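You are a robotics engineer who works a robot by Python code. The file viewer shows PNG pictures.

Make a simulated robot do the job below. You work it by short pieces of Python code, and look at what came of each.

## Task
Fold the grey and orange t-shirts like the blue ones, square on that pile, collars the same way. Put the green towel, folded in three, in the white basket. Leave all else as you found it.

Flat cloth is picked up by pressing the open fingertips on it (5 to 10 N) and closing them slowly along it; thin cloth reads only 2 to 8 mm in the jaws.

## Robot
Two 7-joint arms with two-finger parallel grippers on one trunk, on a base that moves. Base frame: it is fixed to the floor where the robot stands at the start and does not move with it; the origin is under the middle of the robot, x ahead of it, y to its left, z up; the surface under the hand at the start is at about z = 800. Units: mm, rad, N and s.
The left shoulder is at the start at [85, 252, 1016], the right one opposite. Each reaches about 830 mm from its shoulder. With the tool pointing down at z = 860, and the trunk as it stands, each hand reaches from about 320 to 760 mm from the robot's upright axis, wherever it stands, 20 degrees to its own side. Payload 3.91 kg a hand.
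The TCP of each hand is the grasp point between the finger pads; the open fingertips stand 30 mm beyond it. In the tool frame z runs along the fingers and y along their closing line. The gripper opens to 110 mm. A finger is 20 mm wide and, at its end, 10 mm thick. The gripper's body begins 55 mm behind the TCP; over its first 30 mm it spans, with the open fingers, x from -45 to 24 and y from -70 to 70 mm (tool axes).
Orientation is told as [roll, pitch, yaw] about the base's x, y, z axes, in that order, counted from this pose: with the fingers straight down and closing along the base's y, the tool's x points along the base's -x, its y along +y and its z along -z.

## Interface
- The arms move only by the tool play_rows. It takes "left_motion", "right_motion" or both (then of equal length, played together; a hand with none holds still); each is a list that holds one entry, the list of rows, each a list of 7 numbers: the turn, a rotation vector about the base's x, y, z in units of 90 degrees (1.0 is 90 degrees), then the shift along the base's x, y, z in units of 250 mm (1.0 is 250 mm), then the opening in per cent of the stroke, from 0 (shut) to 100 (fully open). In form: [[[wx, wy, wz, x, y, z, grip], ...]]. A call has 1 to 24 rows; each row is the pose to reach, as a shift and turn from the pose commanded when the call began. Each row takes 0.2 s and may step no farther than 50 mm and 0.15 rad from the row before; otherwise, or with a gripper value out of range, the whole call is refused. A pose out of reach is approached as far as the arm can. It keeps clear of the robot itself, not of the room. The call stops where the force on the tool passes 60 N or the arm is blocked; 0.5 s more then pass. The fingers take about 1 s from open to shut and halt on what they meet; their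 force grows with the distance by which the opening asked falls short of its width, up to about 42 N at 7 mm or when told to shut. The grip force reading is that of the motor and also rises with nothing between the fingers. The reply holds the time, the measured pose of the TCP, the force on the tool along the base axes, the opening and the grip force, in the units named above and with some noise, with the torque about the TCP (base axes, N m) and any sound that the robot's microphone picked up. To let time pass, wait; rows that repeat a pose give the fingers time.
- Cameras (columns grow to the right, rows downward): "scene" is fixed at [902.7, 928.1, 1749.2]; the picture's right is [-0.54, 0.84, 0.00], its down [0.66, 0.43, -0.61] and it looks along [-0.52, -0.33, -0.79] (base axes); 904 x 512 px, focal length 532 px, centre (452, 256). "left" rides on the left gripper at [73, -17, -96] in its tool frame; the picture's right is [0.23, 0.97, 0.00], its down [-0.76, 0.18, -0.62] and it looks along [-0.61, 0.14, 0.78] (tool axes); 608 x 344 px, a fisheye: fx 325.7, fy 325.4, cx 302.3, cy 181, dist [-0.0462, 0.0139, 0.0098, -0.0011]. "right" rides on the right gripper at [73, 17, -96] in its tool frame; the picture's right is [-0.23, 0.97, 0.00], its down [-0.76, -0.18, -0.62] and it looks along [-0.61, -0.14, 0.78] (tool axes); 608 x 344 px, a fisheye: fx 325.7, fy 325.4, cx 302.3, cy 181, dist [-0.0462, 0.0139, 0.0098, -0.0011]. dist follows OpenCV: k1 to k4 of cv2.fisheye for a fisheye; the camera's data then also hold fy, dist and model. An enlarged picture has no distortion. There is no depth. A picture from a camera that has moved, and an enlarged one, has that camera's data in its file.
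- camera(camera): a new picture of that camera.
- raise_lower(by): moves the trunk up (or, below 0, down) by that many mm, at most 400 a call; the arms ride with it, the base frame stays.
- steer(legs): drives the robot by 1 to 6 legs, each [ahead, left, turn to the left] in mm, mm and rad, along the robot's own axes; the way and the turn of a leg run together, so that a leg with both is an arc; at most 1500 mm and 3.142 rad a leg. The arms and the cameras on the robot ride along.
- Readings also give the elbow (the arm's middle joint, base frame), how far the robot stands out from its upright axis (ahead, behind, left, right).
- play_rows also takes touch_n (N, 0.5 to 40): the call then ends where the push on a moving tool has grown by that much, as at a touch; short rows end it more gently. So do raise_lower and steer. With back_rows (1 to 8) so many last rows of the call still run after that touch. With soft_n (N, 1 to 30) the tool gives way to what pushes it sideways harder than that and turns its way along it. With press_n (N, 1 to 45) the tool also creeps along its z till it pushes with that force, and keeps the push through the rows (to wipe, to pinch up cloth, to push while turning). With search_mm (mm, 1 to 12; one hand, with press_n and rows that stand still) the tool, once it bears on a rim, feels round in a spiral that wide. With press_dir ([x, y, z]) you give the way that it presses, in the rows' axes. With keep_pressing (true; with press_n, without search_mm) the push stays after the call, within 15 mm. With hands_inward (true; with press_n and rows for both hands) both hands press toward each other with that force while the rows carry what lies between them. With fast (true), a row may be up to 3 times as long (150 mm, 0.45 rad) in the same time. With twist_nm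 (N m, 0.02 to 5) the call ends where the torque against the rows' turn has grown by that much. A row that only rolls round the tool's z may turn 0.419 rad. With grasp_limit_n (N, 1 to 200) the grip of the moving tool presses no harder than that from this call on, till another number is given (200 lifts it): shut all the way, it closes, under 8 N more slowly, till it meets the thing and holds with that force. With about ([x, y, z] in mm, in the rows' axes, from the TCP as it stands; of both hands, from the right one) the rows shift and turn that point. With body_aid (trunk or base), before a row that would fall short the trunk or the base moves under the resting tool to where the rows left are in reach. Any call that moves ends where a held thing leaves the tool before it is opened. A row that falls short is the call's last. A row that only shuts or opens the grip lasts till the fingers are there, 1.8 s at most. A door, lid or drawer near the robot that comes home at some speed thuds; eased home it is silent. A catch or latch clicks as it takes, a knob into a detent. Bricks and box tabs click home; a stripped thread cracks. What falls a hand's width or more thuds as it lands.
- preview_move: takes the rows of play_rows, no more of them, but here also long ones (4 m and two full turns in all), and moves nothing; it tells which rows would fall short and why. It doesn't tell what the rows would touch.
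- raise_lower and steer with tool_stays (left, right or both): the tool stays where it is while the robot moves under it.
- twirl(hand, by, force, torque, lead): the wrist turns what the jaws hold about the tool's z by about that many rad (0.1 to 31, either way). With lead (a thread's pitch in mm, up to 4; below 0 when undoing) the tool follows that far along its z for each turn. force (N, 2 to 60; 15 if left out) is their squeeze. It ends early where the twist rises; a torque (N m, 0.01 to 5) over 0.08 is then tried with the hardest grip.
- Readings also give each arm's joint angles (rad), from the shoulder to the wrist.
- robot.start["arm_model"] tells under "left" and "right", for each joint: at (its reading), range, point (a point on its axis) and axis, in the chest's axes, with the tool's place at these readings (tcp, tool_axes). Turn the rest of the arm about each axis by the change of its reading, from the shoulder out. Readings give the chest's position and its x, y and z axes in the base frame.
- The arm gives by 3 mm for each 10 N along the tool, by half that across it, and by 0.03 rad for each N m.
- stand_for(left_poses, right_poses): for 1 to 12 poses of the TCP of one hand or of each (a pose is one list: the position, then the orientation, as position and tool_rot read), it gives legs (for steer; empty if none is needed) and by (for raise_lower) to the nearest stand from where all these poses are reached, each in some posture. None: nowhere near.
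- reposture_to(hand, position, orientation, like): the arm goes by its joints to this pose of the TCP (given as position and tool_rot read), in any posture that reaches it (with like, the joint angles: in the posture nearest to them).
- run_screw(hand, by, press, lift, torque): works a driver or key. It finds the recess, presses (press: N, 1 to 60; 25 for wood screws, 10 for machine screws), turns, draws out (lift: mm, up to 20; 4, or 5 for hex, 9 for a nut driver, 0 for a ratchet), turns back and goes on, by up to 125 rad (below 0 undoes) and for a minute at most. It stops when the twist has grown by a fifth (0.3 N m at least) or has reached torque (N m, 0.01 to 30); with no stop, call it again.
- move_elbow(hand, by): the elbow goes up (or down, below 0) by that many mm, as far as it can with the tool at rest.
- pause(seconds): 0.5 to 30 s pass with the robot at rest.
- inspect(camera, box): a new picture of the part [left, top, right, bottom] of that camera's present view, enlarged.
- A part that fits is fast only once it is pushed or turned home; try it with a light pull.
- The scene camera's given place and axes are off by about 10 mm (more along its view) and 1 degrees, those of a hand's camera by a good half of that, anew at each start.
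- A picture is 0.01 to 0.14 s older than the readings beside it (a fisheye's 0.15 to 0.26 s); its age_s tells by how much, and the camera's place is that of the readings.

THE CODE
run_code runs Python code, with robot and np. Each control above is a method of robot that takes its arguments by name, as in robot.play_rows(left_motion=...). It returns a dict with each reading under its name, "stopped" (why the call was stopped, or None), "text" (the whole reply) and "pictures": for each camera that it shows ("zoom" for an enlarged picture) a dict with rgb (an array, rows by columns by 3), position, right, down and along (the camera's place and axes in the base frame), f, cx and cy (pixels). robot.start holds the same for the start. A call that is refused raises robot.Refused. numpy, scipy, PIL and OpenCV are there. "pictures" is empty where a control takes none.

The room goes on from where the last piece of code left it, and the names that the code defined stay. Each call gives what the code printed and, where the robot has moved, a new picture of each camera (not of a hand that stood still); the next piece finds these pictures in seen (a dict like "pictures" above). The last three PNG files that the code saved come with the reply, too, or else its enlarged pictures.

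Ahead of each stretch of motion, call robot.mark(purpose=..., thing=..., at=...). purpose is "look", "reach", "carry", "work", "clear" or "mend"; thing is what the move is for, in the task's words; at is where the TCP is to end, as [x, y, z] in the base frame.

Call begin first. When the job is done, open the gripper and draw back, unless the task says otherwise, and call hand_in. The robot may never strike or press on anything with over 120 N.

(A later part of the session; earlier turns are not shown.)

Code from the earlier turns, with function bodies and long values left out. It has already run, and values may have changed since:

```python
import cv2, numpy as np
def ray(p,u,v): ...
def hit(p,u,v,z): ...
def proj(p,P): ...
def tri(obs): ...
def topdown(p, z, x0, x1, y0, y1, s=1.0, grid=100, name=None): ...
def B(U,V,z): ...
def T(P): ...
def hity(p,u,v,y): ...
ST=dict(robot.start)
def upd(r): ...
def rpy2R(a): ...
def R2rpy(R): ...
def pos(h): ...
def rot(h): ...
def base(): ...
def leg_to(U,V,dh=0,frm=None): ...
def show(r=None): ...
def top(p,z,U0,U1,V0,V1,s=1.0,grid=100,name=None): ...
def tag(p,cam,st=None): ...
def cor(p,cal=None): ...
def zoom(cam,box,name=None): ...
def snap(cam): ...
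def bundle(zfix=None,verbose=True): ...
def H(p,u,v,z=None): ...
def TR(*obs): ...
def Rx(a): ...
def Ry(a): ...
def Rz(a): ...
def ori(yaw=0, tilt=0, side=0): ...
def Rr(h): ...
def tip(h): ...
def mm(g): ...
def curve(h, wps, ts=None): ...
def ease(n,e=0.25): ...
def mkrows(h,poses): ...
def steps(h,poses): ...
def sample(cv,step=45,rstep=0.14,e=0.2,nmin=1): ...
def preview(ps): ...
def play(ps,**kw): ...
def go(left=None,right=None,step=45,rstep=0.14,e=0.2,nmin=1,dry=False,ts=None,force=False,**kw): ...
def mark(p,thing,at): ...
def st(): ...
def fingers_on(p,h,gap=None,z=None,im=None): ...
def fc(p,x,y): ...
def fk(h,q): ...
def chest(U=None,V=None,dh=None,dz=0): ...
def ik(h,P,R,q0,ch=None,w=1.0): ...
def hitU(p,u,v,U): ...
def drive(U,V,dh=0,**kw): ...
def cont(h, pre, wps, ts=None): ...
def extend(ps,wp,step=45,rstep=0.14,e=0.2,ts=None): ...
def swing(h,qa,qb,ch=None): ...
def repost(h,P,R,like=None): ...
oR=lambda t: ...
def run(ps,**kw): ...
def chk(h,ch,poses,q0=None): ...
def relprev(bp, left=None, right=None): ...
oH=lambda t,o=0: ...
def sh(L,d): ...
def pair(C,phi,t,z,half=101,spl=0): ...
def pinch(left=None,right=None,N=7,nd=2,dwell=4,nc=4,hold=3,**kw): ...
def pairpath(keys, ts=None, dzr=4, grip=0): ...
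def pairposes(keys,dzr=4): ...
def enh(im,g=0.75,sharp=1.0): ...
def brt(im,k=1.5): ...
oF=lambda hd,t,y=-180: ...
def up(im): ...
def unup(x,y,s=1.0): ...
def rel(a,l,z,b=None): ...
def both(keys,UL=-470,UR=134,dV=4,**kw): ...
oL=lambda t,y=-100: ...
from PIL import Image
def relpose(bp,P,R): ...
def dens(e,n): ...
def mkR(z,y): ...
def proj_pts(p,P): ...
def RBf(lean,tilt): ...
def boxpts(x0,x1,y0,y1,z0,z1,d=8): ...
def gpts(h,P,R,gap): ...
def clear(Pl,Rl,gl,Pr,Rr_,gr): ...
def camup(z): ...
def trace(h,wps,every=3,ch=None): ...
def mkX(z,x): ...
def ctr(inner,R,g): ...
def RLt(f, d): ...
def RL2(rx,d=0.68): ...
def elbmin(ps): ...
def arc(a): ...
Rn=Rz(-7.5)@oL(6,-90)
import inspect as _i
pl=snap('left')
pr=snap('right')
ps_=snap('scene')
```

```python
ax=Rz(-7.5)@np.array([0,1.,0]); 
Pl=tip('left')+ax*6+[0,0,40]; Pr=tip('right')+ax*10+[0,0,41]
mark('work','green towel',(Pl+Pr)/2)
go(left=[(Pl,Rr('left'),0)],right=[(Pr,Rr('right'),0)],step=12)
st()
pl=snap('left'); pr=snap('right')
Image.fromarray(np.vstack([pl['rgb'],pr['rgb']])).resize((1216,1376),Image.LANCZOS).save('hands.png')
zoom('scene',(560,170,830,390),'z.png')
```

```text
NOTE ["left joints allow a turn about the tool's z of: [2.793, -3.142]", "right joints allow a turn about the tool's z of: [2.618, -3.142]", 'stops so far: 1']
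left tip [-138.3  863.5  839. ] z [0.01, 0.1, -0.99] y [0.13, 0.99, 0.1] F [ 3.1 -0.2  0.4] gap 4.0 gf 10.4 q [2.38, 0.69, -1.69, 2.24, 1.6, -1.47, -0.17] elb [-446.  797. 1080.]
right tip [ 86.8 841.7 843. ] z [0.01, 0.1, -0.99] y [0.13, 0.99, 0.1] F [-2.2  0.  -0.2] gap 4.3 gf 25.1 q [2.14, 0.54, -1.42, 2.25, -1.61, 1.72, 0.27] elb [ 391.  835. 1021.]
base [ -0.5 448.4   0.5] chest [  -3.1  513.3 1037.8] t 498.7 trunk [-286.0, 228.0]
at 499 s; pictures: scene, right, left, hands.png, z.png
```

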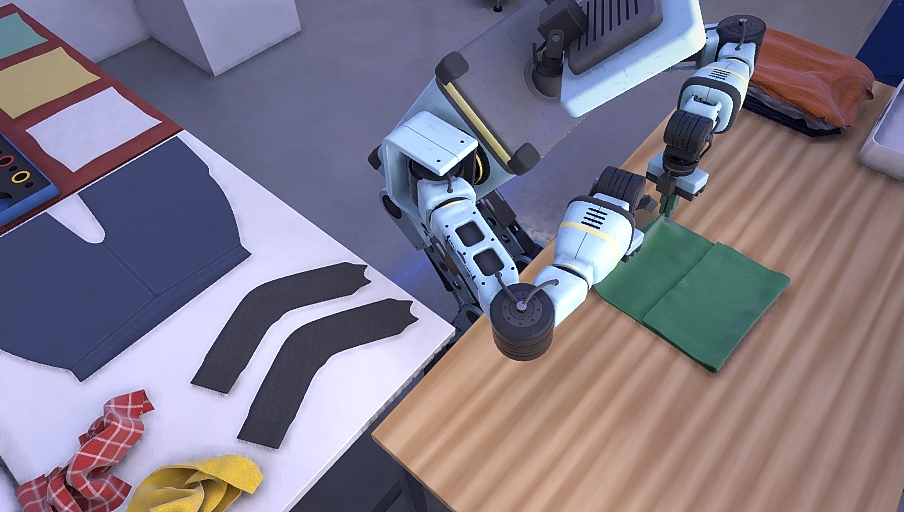

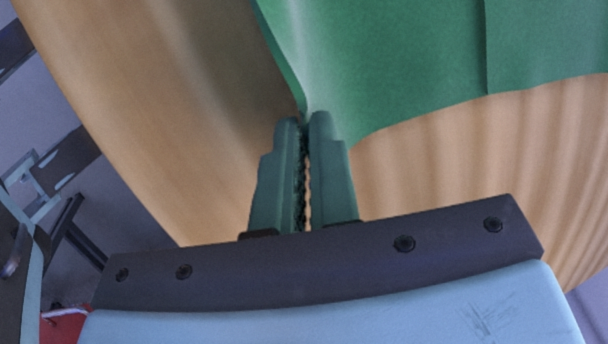

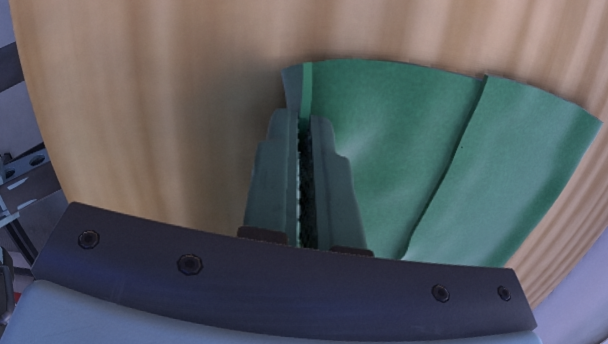

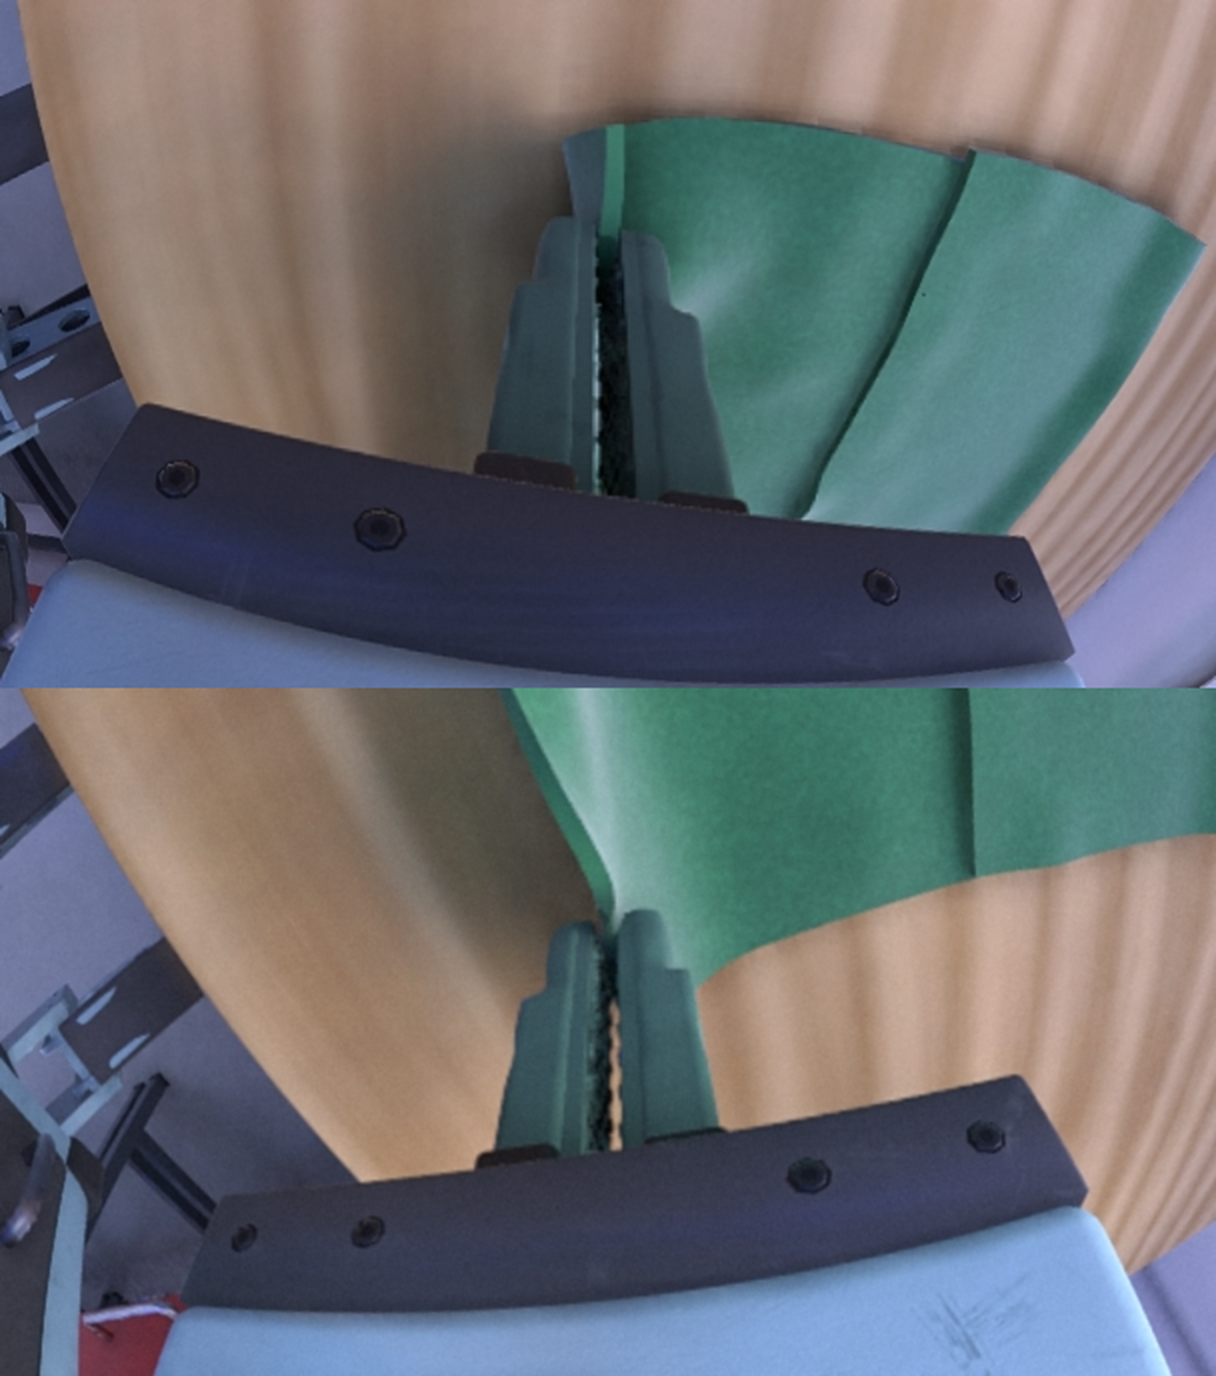

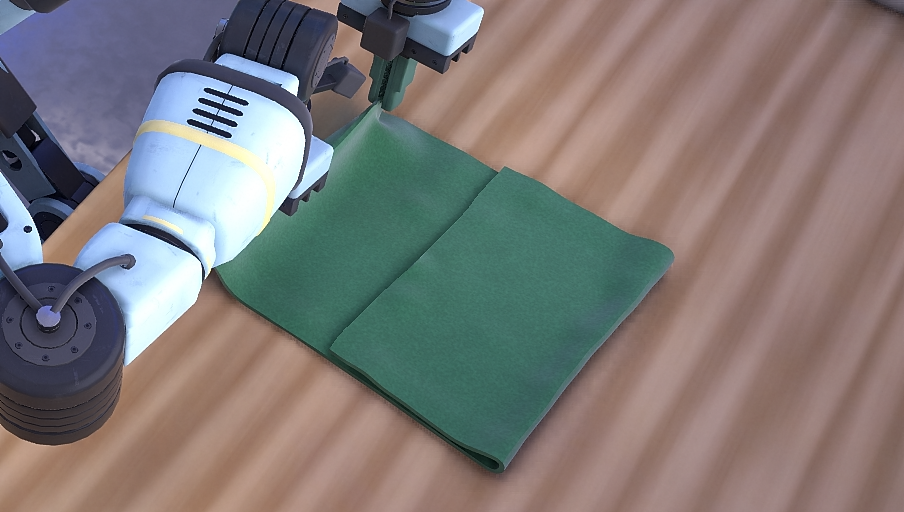

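```python
Rt=lambda t: Rz(-7.5)@oL(t,-90)
pvL=np.array([-123,979,0.]); pvR=np.array([101,952,0.])
print((tip('left')-pvL)@ax,(tip('right')-pvR)@ax, (tip('left')-pvL)@(Rz(-7.5)@[1,0,0]),(tip('right')-pvR)@(Rz(-7.5)@[1,0,0]))
def FP(s,z,t,g=0): return (pvL+ax*s+[0,0,z],Rt(t),g),(pvR+ax*s+[0,0,z+4],Rt(t),g)
keys=[(-70,908,5),(0,925,-3),(65,912,-12),(112,870,-24),(132,830,-30)]
Lk=[FP(*k)[0] for k in keys]; Rk=[FP(*k)[1] for k in keys]
ps=go(left=Lk,right=Rk,dry=True,step=25)
for bp in((16.5,577,0.5),(10,530,0.5)):
    print(bp,relprev(bp,[(p,R) for p,R,g in Lk[2:]]+[FP(165,850,-30)[0][:2]],[(p,R) for p,R,g in Rk[2:]]+[FP(165,850,-30)[1][:2]]))
print(clear(Lk[-1][0],Lk[-1][1],30,Rk[-1][0],Rk[-1][1],30))
```

```text
-116.55705014324909 -111.26121127923355 -0.10311639783466478 0.3006416450327958
rows 19 left hand would fall short: row 15, 16, 17, 18, 19 (row 15: joint 6 at its end (1 is at the shoulder); short by 24.0 mm and 0.07 rad; no clear posture reaches the last pose from here; it does with the base 100.0 mm ahead and 0.0 to the left and the trunk moved by -150.0; with body_aid the robot looks for a place from which the rows are in reach)
right hand would fall short: row 16, 17, 18, 19 (row 16: joint 6 at its end (1 is at the shoulder); short by 7.0 mm and 0.017 rad; no clear posture reaches the last pose from here; it does with the base 100.0 mm ahead and 0.0 to the left; it does with the tool turned by [0.436, 0.209, -0.192] rad about the base axes; with body_aid the robot looks for a place from which the rows are in reach)
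(16.5, 577, 0.5) every row is in reach
(10, 530, 0.5) left hand would fall short: row 4 (row 4: joint 6 at its end (1 is at the shoulder); short by 23.0 mm and 0.0 rad; no clear posture reaches the last pose from here; it does with the base 100.0 mm ahead and 0.0 to the left; it does with the tool turned by [0.506, -0.14, 0.0] rad about the base axes; with body_aid the robot looks for a place from which the rows are in reach)
(80, array([  29., 1156.,  949.]))
at 499 s; pictures: scene
```

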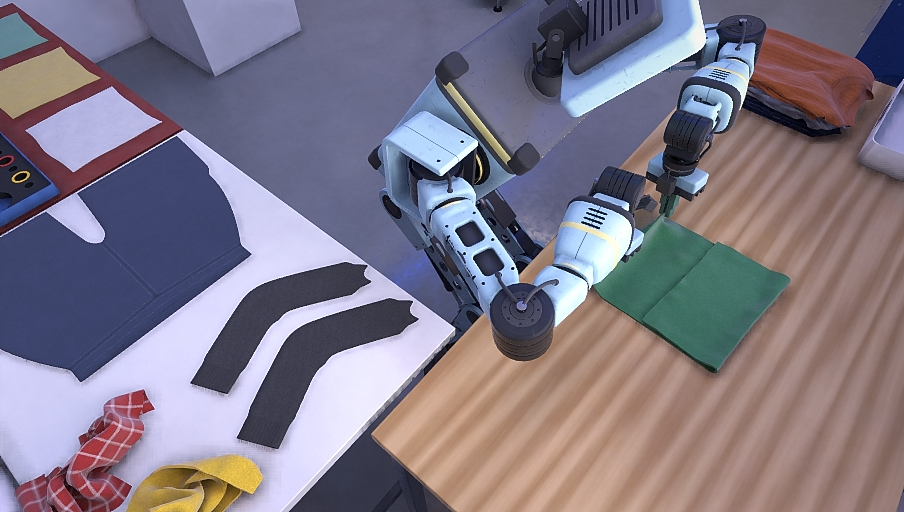

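```python
a,b=FP(-95,882,5),FP(-62,912,2)
mark('work','green towel',(FP(132,830,-30)[0][0]+FP(132,830,-30)[1][0])/2)
go(left=[a[0],b[0]],right=[a[1],b[1]],step=22)
st()
if min(ST['left_opening'],ST['right_opening'])>2.5 if 'left_opening' in ST else True:
    pass
print([k for k in ST.keys()])
pl=snap('left'); pr=snap('right')
zoom('scene',(560,150,830,390),'z.png')
```

```text
NOTE ["left joints allow a turn about the tool's z of: [2.618, -3.491]", "right joints allow a turn about the tool's z of: [2.967, -2.967]", 'stops so far: 1']
left tip [-130.9  917.7  912.7] z [0.01, 0.03, -1.0] y [0.14, 0.99, 0.03] F [ 3.1 -0.3  0.3] gap 4.0 gf 10.4 q [2.47, 0.6, -1.61, 1.92, 1.82, -1.6, -0.39] elb [-421.  805. 1112.]
right tip [ 93.5 889.7 916.1] z [0.0, 0.04, -1.0] y [0.13, 0.99, 0.03] F [-2.2  0.1 -0.2] gap 3.6 gf 41.5 q [2.3, 0.53, -1.38, 1.99, -1.4, 1.76, 0.05] elb [ 390.  831. 1072.]
base [ -0.5 448.4   0.5] chest [  -3.   513.2 1038.2] t 500.3 trunk [-286.0, 228.0]
['stopped', 'text', 't', 'left_position', 'left_tool_rot', 'left_force', 'left_wrist_torque', 'left_finger_gap', 'left_gripper_force', 'left_joint angles', 'left_elbow', 'right_position', 'right_tool_rot', 'right_force', 'right_wrist_torque', 'right_finger_gap', 'right_gripper_force', 'right_joint angles', 'right_elbow', 'trunk travel left (down, up)', 'robot x, y, heading', 'stands out', 'chest position', 'chest axes', 'pictures', 'arm_model', 'cut short', "left joints allow a turn about the tool's z of", "right joints allow a turn about the tool's z of", 'left_mean force', 'right_mean force', 'stopped in row 6 (right hand)', 'left hand out of reach, approached as far as the arm can', 'stopped in row 9 (left hand)', 'stopped in row 12 (right hand)', 'the left forearm leant on something, up to 26 N', 'stops so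 far', 'stopped in row 12 (left hand)', 'right_still pressing with']
at 500 s; pictures: scene, right, left, z.png
```

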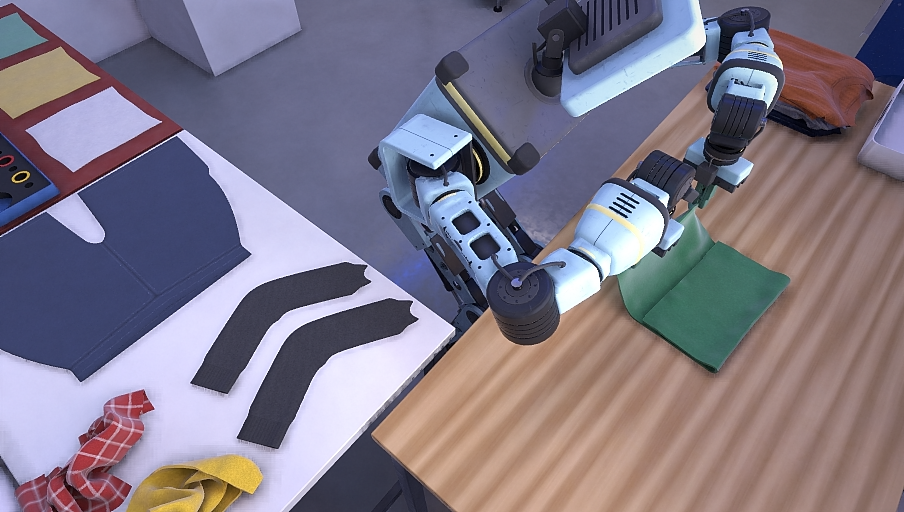

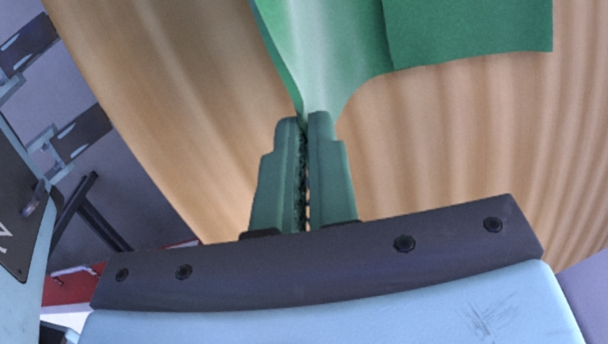

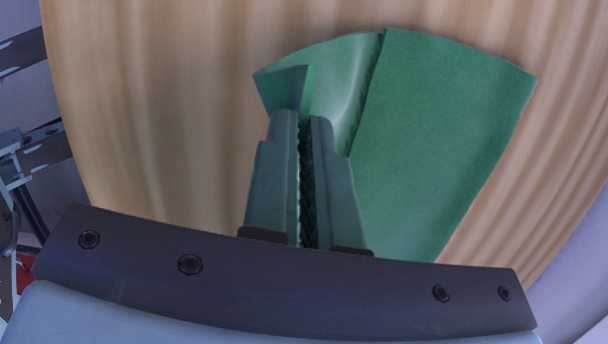

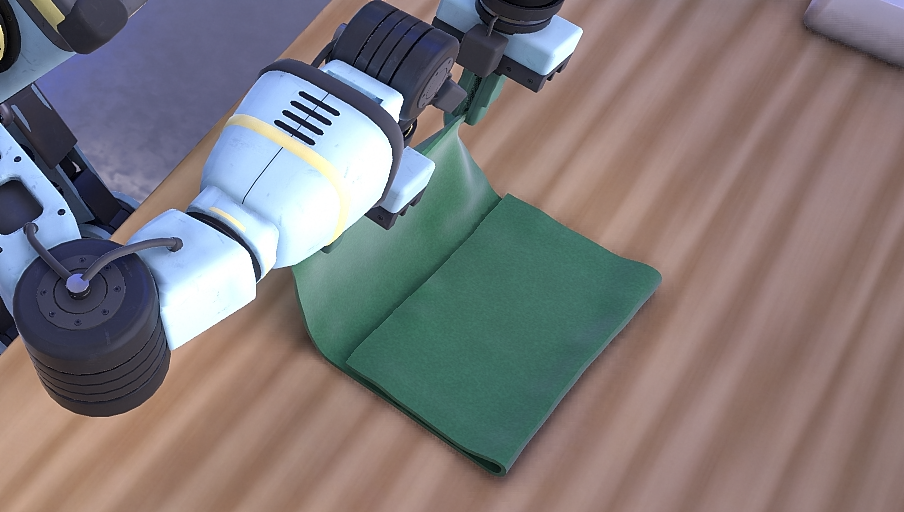

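```python
b0=base(); drive(b0[0]+ax[0]*126,b0[1]+ax[1]*126,0.5)
st()
print((tip('left')-pvL)@ax,(tip('right')-pvR)@ax, (tip('left')-pvL)@(Rz(-7.5)@[1,0,0]),(tip('right')-pvR)@(Rz(-7.5)@[1,0,0]))
pl=snap('left'); pr=snap('right')
zoom('scene',(600,150,870,390),'z.png')
```

```text
NOTE ['stops so far: 1']
left tip [-112.8 1043.6  912.5] z [0.01, 0.03, -1.0] y [0.14, 0.99, 0.03] F [3.1 0.2 0.2] gap 4.0 gf 10.2 q [2.47, 0.6, -1.61, 1.92, 1.82, -1.6, -0.39] elb [-404.  931. 1112.]
right tip [ 111.5 1015.1  916.1] z [0.0, 0.04, -1.0] y [0.13, 0.99, 0.03] F [-2.   0.2 -0.2] gap 3.6 gf 41.5 q [2.3, 0.53, -1.38, 1.99, -1.4, 1.76, 0.05] elb [ 409.  954. 1072.]
base [ 14.  573.4   0.3] chest [  14.1  638.9 1038. ] t 502.1 trunk [-287.0, 227.0]
65.40132480400517 63.91195056737518 1.695686859129574 2.1444840911797187
at 502 s; pictures: scene, right, left, z.png
```

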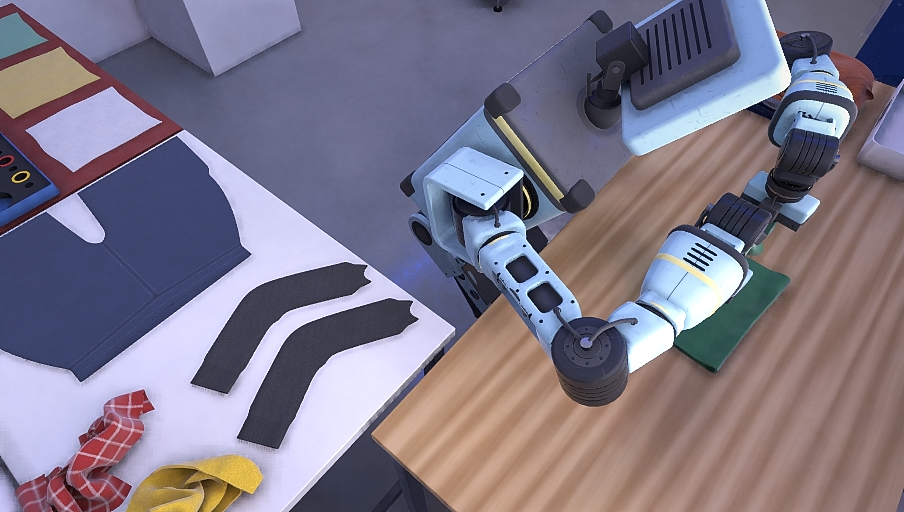

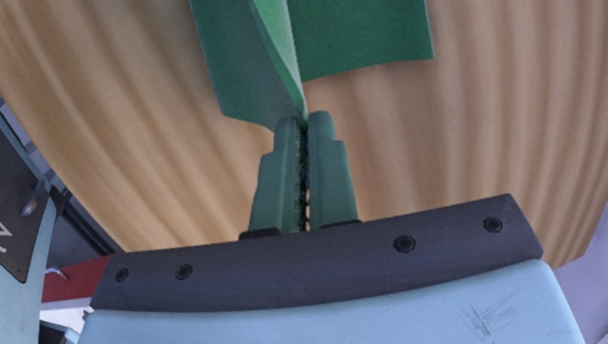

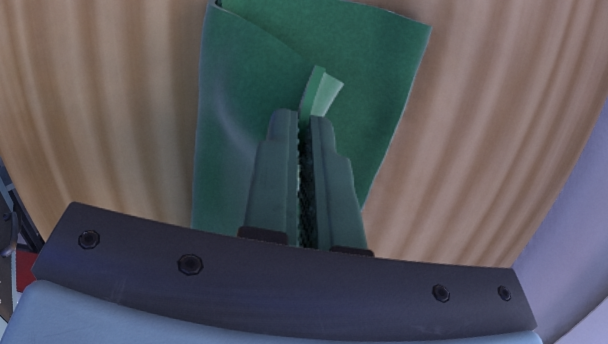

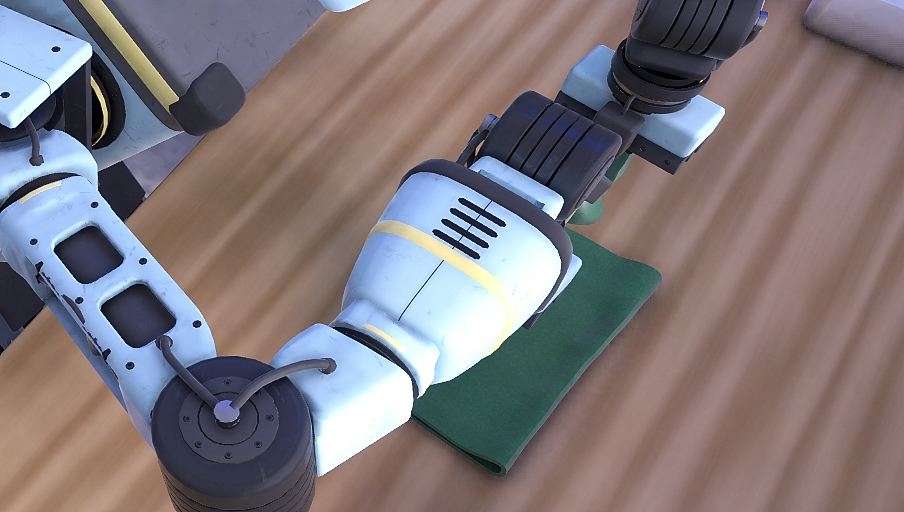

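```python
keys=[(100,884,-13),(123,851,-24),(132,829,-30)]
Lk=[FP(*k)[0] for k in keys]; Rk=[FP(*k)[1] for k in keys]
ps=go(left=Lk,right=Rk,dry=True,step=18); print(elbmin(ps))
run(ps); st()
pl=snap('left'); pr=snap('right')
Image.fromarray(np.vstack([pl['rgb'],pr['rgb']])).resize((1216,1376),Image.LANCZOS).save('hands.png')
zoom('scene',(620,180,870,390),'z.png')
```

```text
rows 10 every row is in reach
{'left': 1040, 'right': 1003}
NOTE ["left joints allow a turn about the tool's z of: [2.094, -4.189]", "right joints allow a turn about the tool's z of: [3.84, -2.443]", 'stops so far: 1']
left tip [-105.5 1109.1  829.7] z [-0.07, -0.49, -0.87] y [0.11, 0.86, -0.5] F [ 1.8 -0.1  0.8] gap 4.0 gf 10.5 q [2.24, 0.24, -1.74, 1.06, 2.04, -1.88, -0.86] elb [-290.  983. 1047.]
right tip [ 118.1 1082.8  832.5] z [-0.07, -0.49, -0.87] y [0.11, 0.86, -0.5] F [-0.5  0.3 -0.1] gap 3.2 gf 41.7 q [2.16, 0.37, -1.57, 1.27, -1.12, 1.82, -0.48] elb [ 356.  978. 1025.]
base [ 14.1 573.8   0.3] chest [  13.9  638.2 1039.1] t 504.8 trunk [-287.0, 227.0]
at 505 s; pictures: scene, right, left, hands.png, z.png
```

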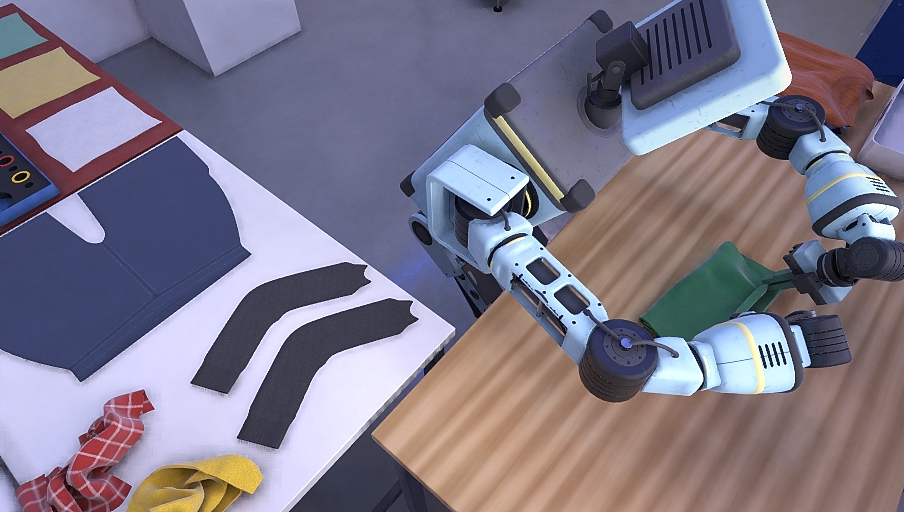

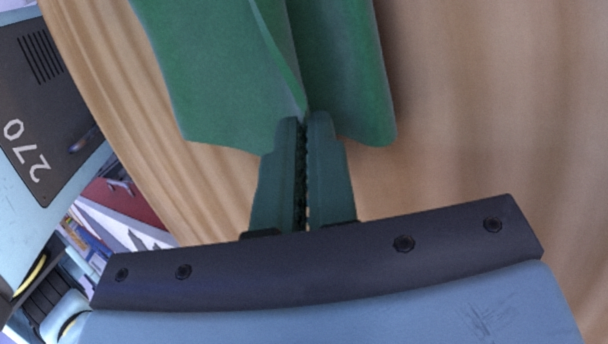

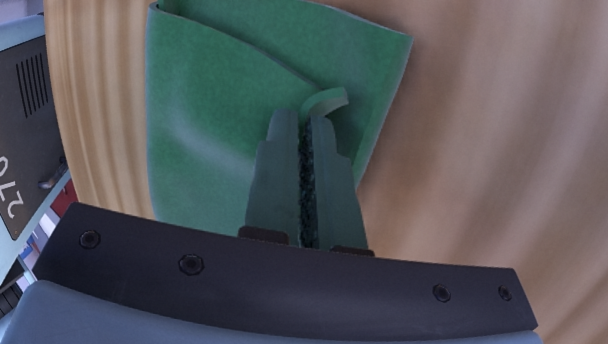

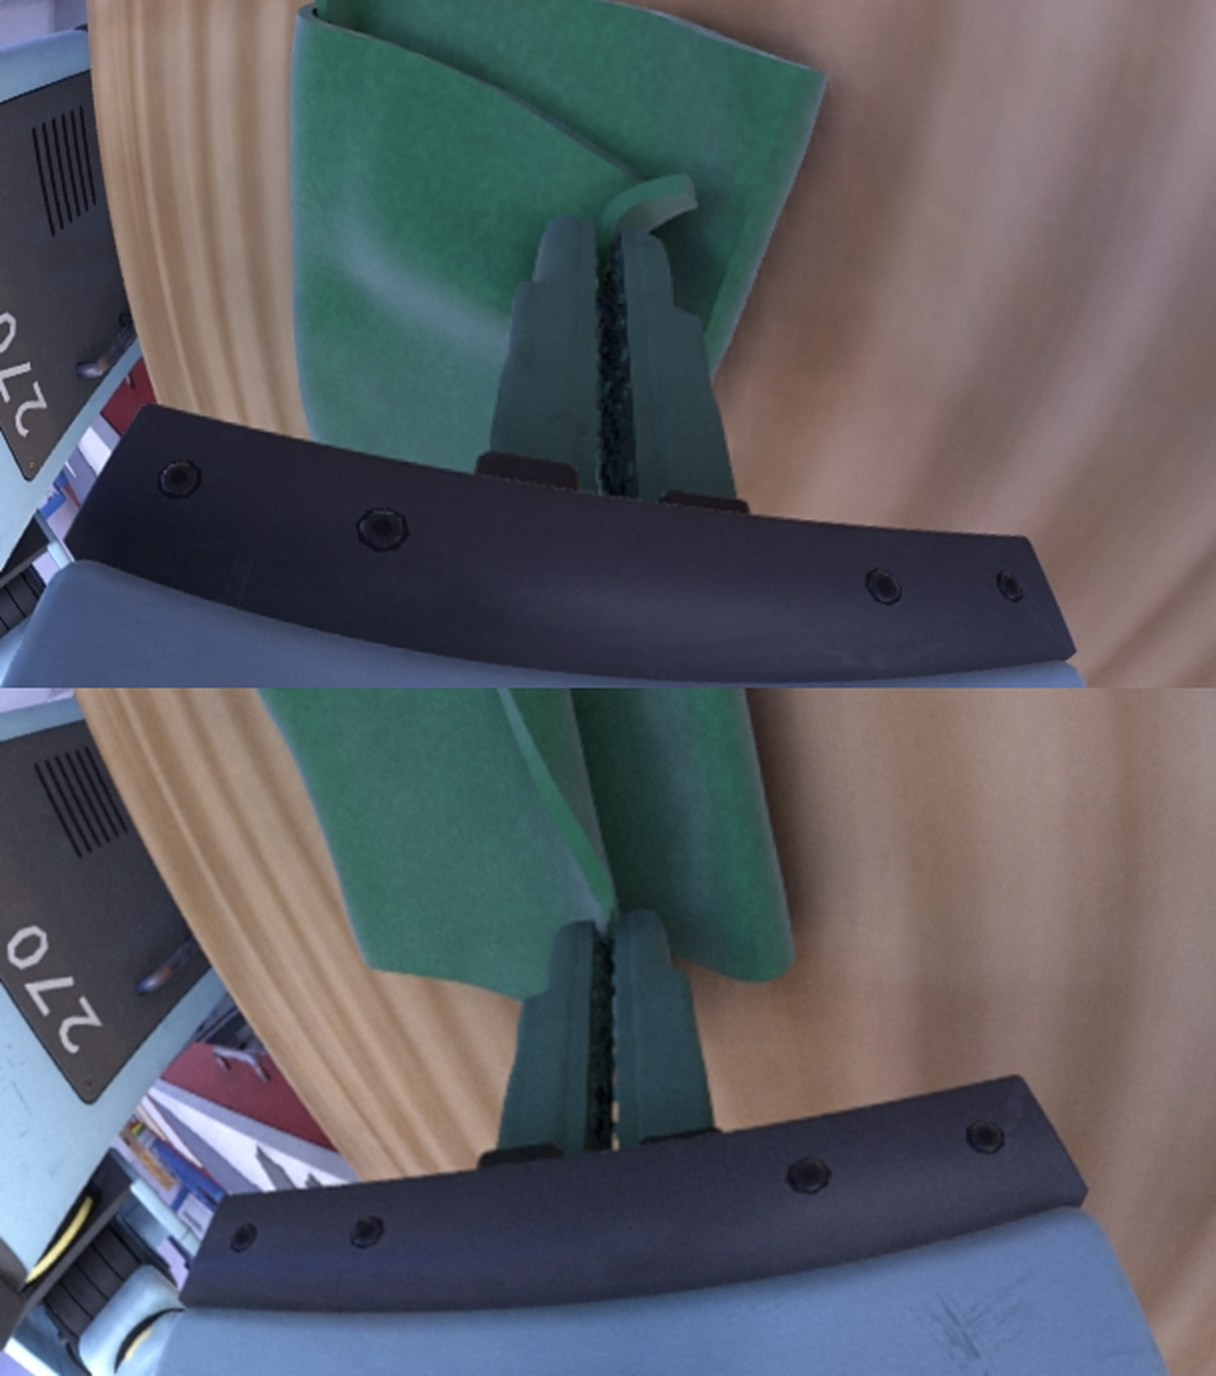

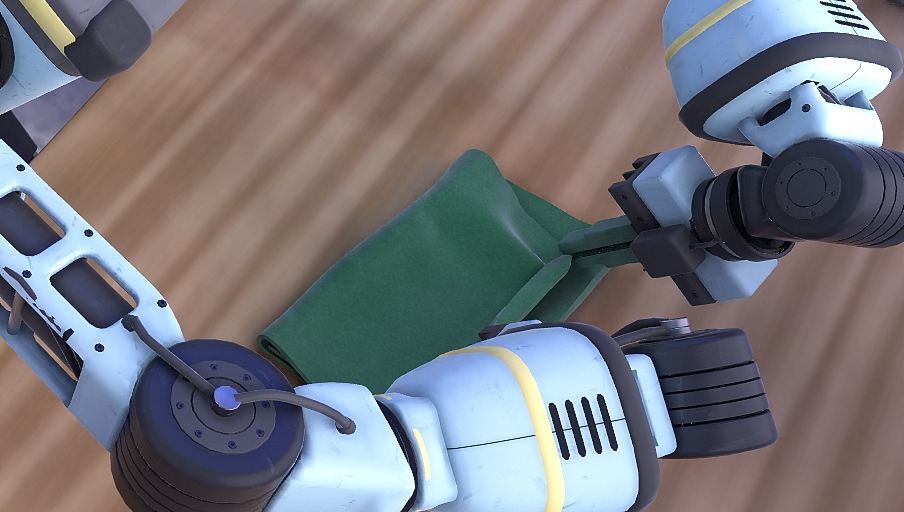

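```python
ps_=snap('scene'); pz=zoom('scene',(620,180,870,390))
top(cor(pl),810,-220,40,930,1200,2.4,50,'tl.png'); top(cor(pr),810,-60,200,900,1170,2.4,50,'tr.png'); top(cor(pz),810,-220,200,900,1200,2.0,50,'ts.png')
for nm,(u,v) in dict(foldL=(305,15),mid=(480,80),end=(640,168),far=(825,73),lowedge=(620,3)).items(): print(nm,H(pl,u/2,v/2,812).round())
print('corner',H(pl,690/2,180/2,835).round())
for nm,(u,v) in dict(foldR=(370,965-688),farR=(780,975-688),e=(520,998-688)).items(): print(nm,H(pr,u/2,v/2,812).round())
```

```text
foldL [-151.  984.  812.]
mid [-137. 1060.  812.]
end [-124. 1108.  812.]
far [-156. 1145.  812.]
lowedge [-162. 1097.  812.]
corner [-132. 1128.  835.]
foldR [130. 941. 812.]
farR [ 138. 1113.  812.]
e [ 147. 1020.  812.]
at 505 s; pictures: tl.png, tr.png, ts.png
```

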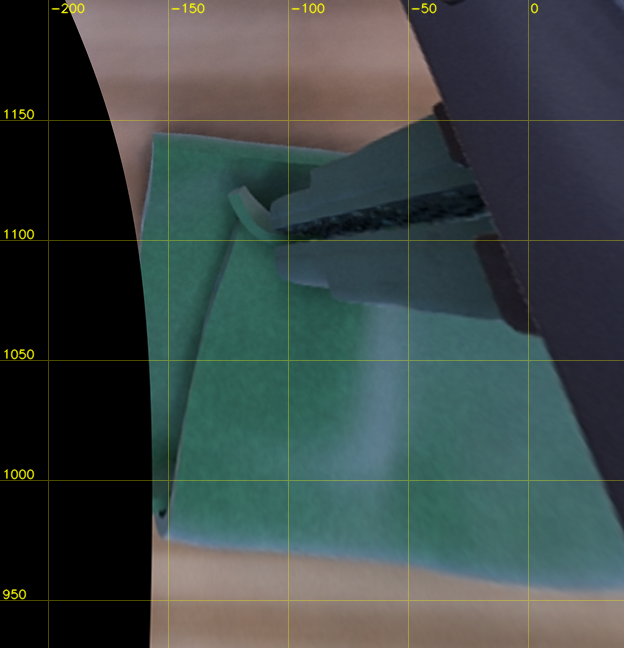

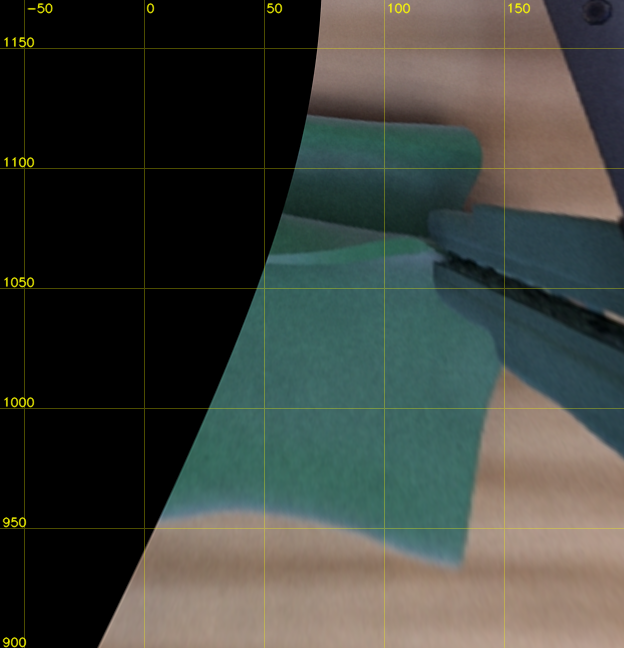

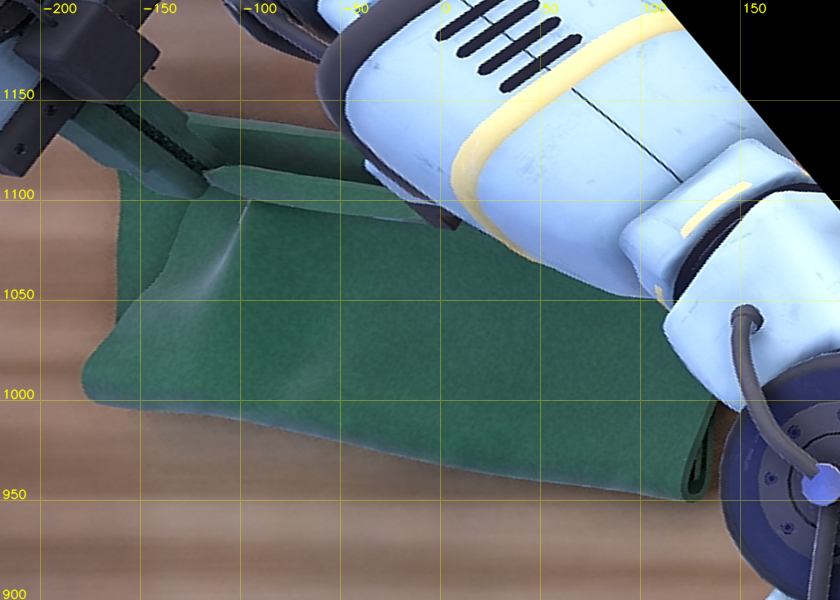

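```python
L0,R0t=tip('left'),tip('right'); Rt2=Rz(-4)@oL(-32,-90)
L1=L0+[-24,-1,-2]; R1=R0t+[-19,12,-2]
mark('work','green towel',(L1+R1)/2)
ps=go(left=[((L0+L1)/2+[0,-4,12],Rr('left'),0),(L1,Rt2,0)],right=[((R0t+R1)/2+[0,-2,12],Rr('right'),0),(R1,Rt2,0)],step=9,dry=True)
run(ps); st()
pl=snap('left'); pr=snap('right')
Image.fromarray(np.vstack([pl['rgb'],pr['rgb']])).resize((1216,1376),Image.LANCZOS).save('hands.png')
zoom('scene',(620,180,870,390),'z.png')
```

```text
rows 6 every row is in reach
NOTE ["left joints allow a turn about the tool's z of: [2.094, -4.189]", "right joints allow a turn about the tool's z of: [4.014, -2.443]", 'stops so far: 1']
left tip [-128.6 1108.6  827.5] z [-0.04, -0.53, -0.85] y [0.07, 0.85, -0.53] F [ 3.7 -0.1  0.7] gap 4.0 gf 10.4 q [2.26, 0.28, -1.81, 1.06, 2.11, -1.87, -0.87] elb [-305.  980. 1052.]
right tip [  98.2 1094.7  831.8] z [-0.04, -0.53, -0.85] y [0.06, 0.85, -0.53] F [-1.9  0.2 -0.4] gap 3.2 gf 42.5 q [2.19, 0.25, -1.64, 1.1, -1.07, 1.85, -0.6] elb [ 317.  987. 1032.]
base [ 14.1 573.8   0.3] chest [  14.   638.3 1038.8] t 506.4 trunk [-287.0, 227.0]
at 506 s; pictures: scene, right, left, hands.png, z.png
```

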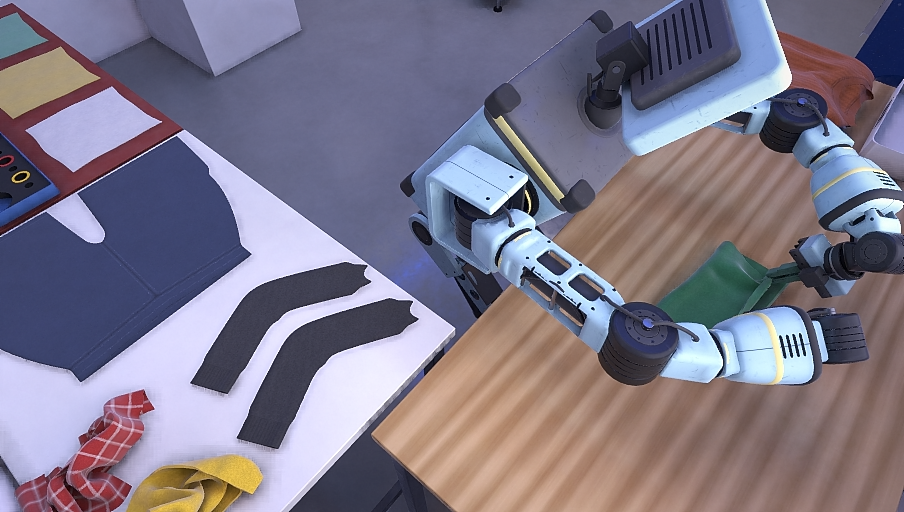

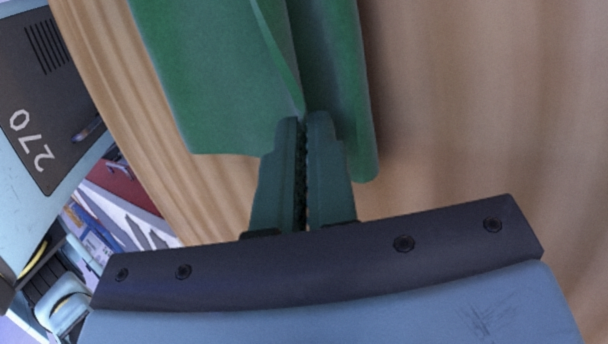

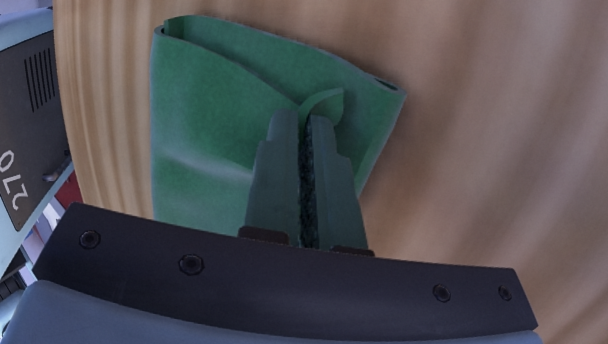

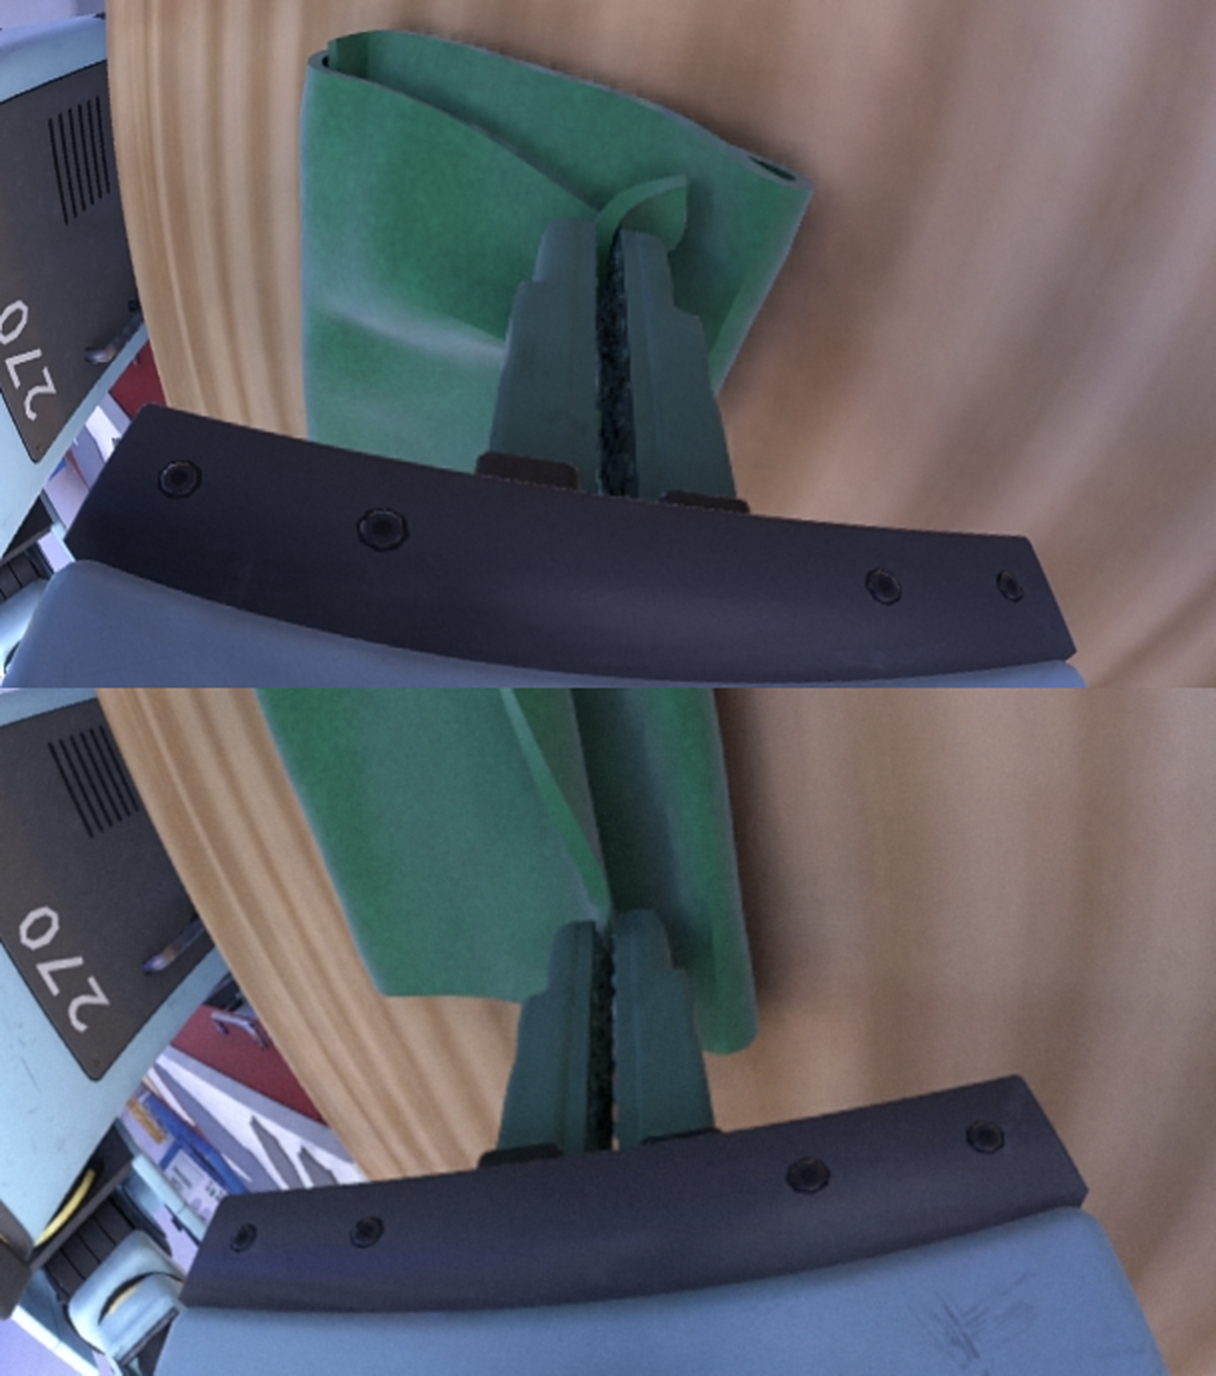

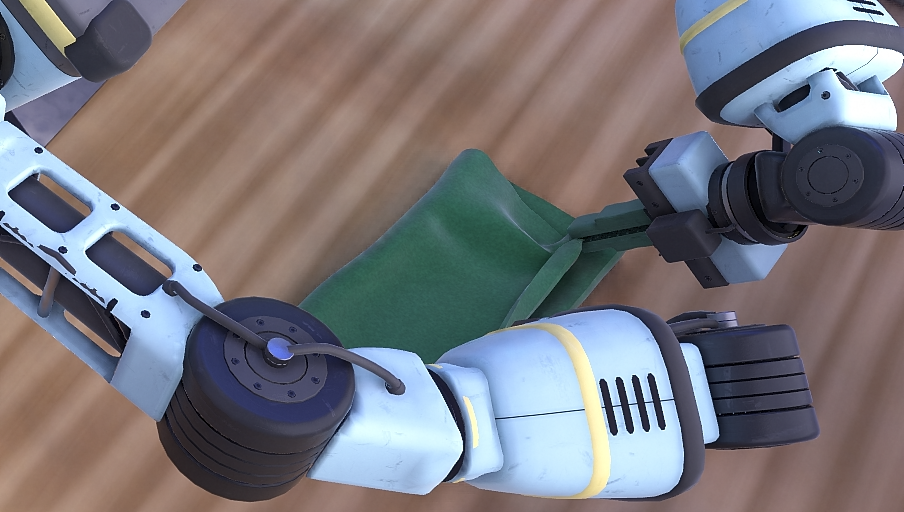

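```python
pz=zoom('scene',(620,180,870,390))
top(cor(pl),815,-220,40,930,1200,2.4,50,'tl.png'); top(cor(pr),815,-60,200,900,1170,2.4,50,'tr.png'); 
zoom('left',(130,0,430,170),'zl.png')
```

```text
at 506 s; pictures: tl.png, tr.png, zl.png
```

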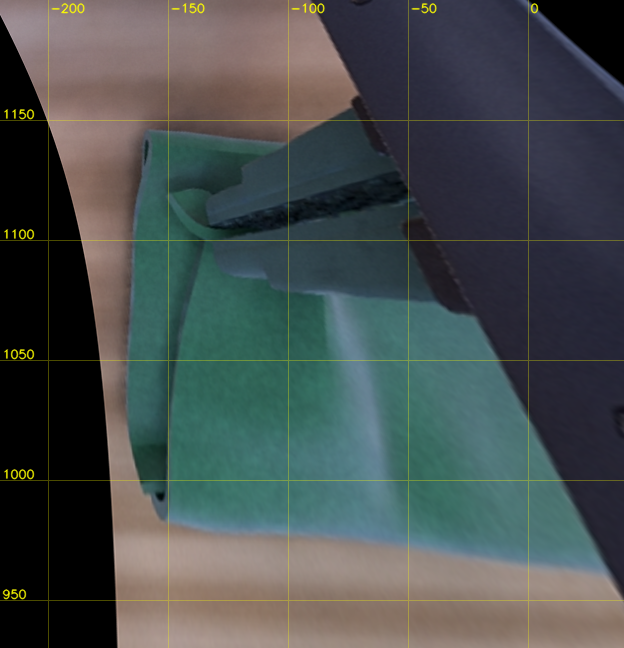

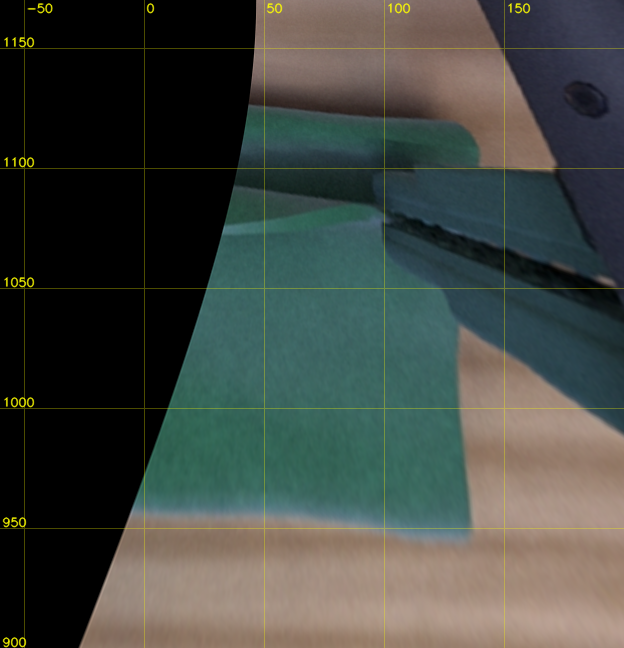

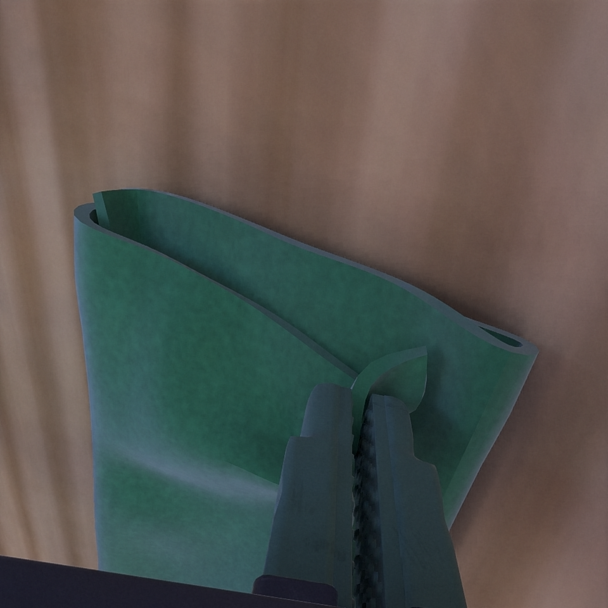

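```python
L0,R0t=tip('left'),tip('right'); Rt3=Rz(-4)@oL(-24,-90); Rt4=Rz(-4)@oL(-10,-90)
def W(P): return [(P+[0,3,2],Rt2,mm(12)),(P+[0,14,7],Rt2,mm(17)),(P+[2,38,24],Rt3,mm(19)),(P+[2,46,65],Rt4,mm(30)),(P+[0,20,125],Rz(-4)@oL(3,-90),mm(44))]
mark('clear','green towel',(L0+R0t)/2+[0,20,125])
ts=[0,2,3.2,5,7,10]
ps=go(left=W(L0),right=W(R0t),ts=ts,step=16,dry=True,nmin=13)
for p in ps['left']: print(p[0].round(),round(p[2],1))
```

```text
rows 19 every row is in reach
[-129. 1109.  827.] 0.5
[-129. 1109.  828.] 1.9
[-129. 1109.  828.] 4.2
[-129. 1110.  829.] 7.5
[-129. 1112.  830.] 11.1
[-129. 1117.  832.] 13.6
[-129. 1124.  835.] 15.6
[-128. 1134.  841.] 16.3
[-127. 1144.  847.] 16.9
[-127. 1149.  856.] 18.9
[-127. 1152.  870.] 22.2
[-127. 1154.  885.] 25.5
[-127. 1154.  899.] 28.6
[-127. 1152.  912.] 31.3
[-127. 1147.  925.] 34.1
[-128. 1140.  937.] 36.7
[-128. 1134.  946.] 38.5
[-129. 1130.  951.] 39.6
[-129. 1129.  952.] 40.0
at 506 s; pictures: scene
```

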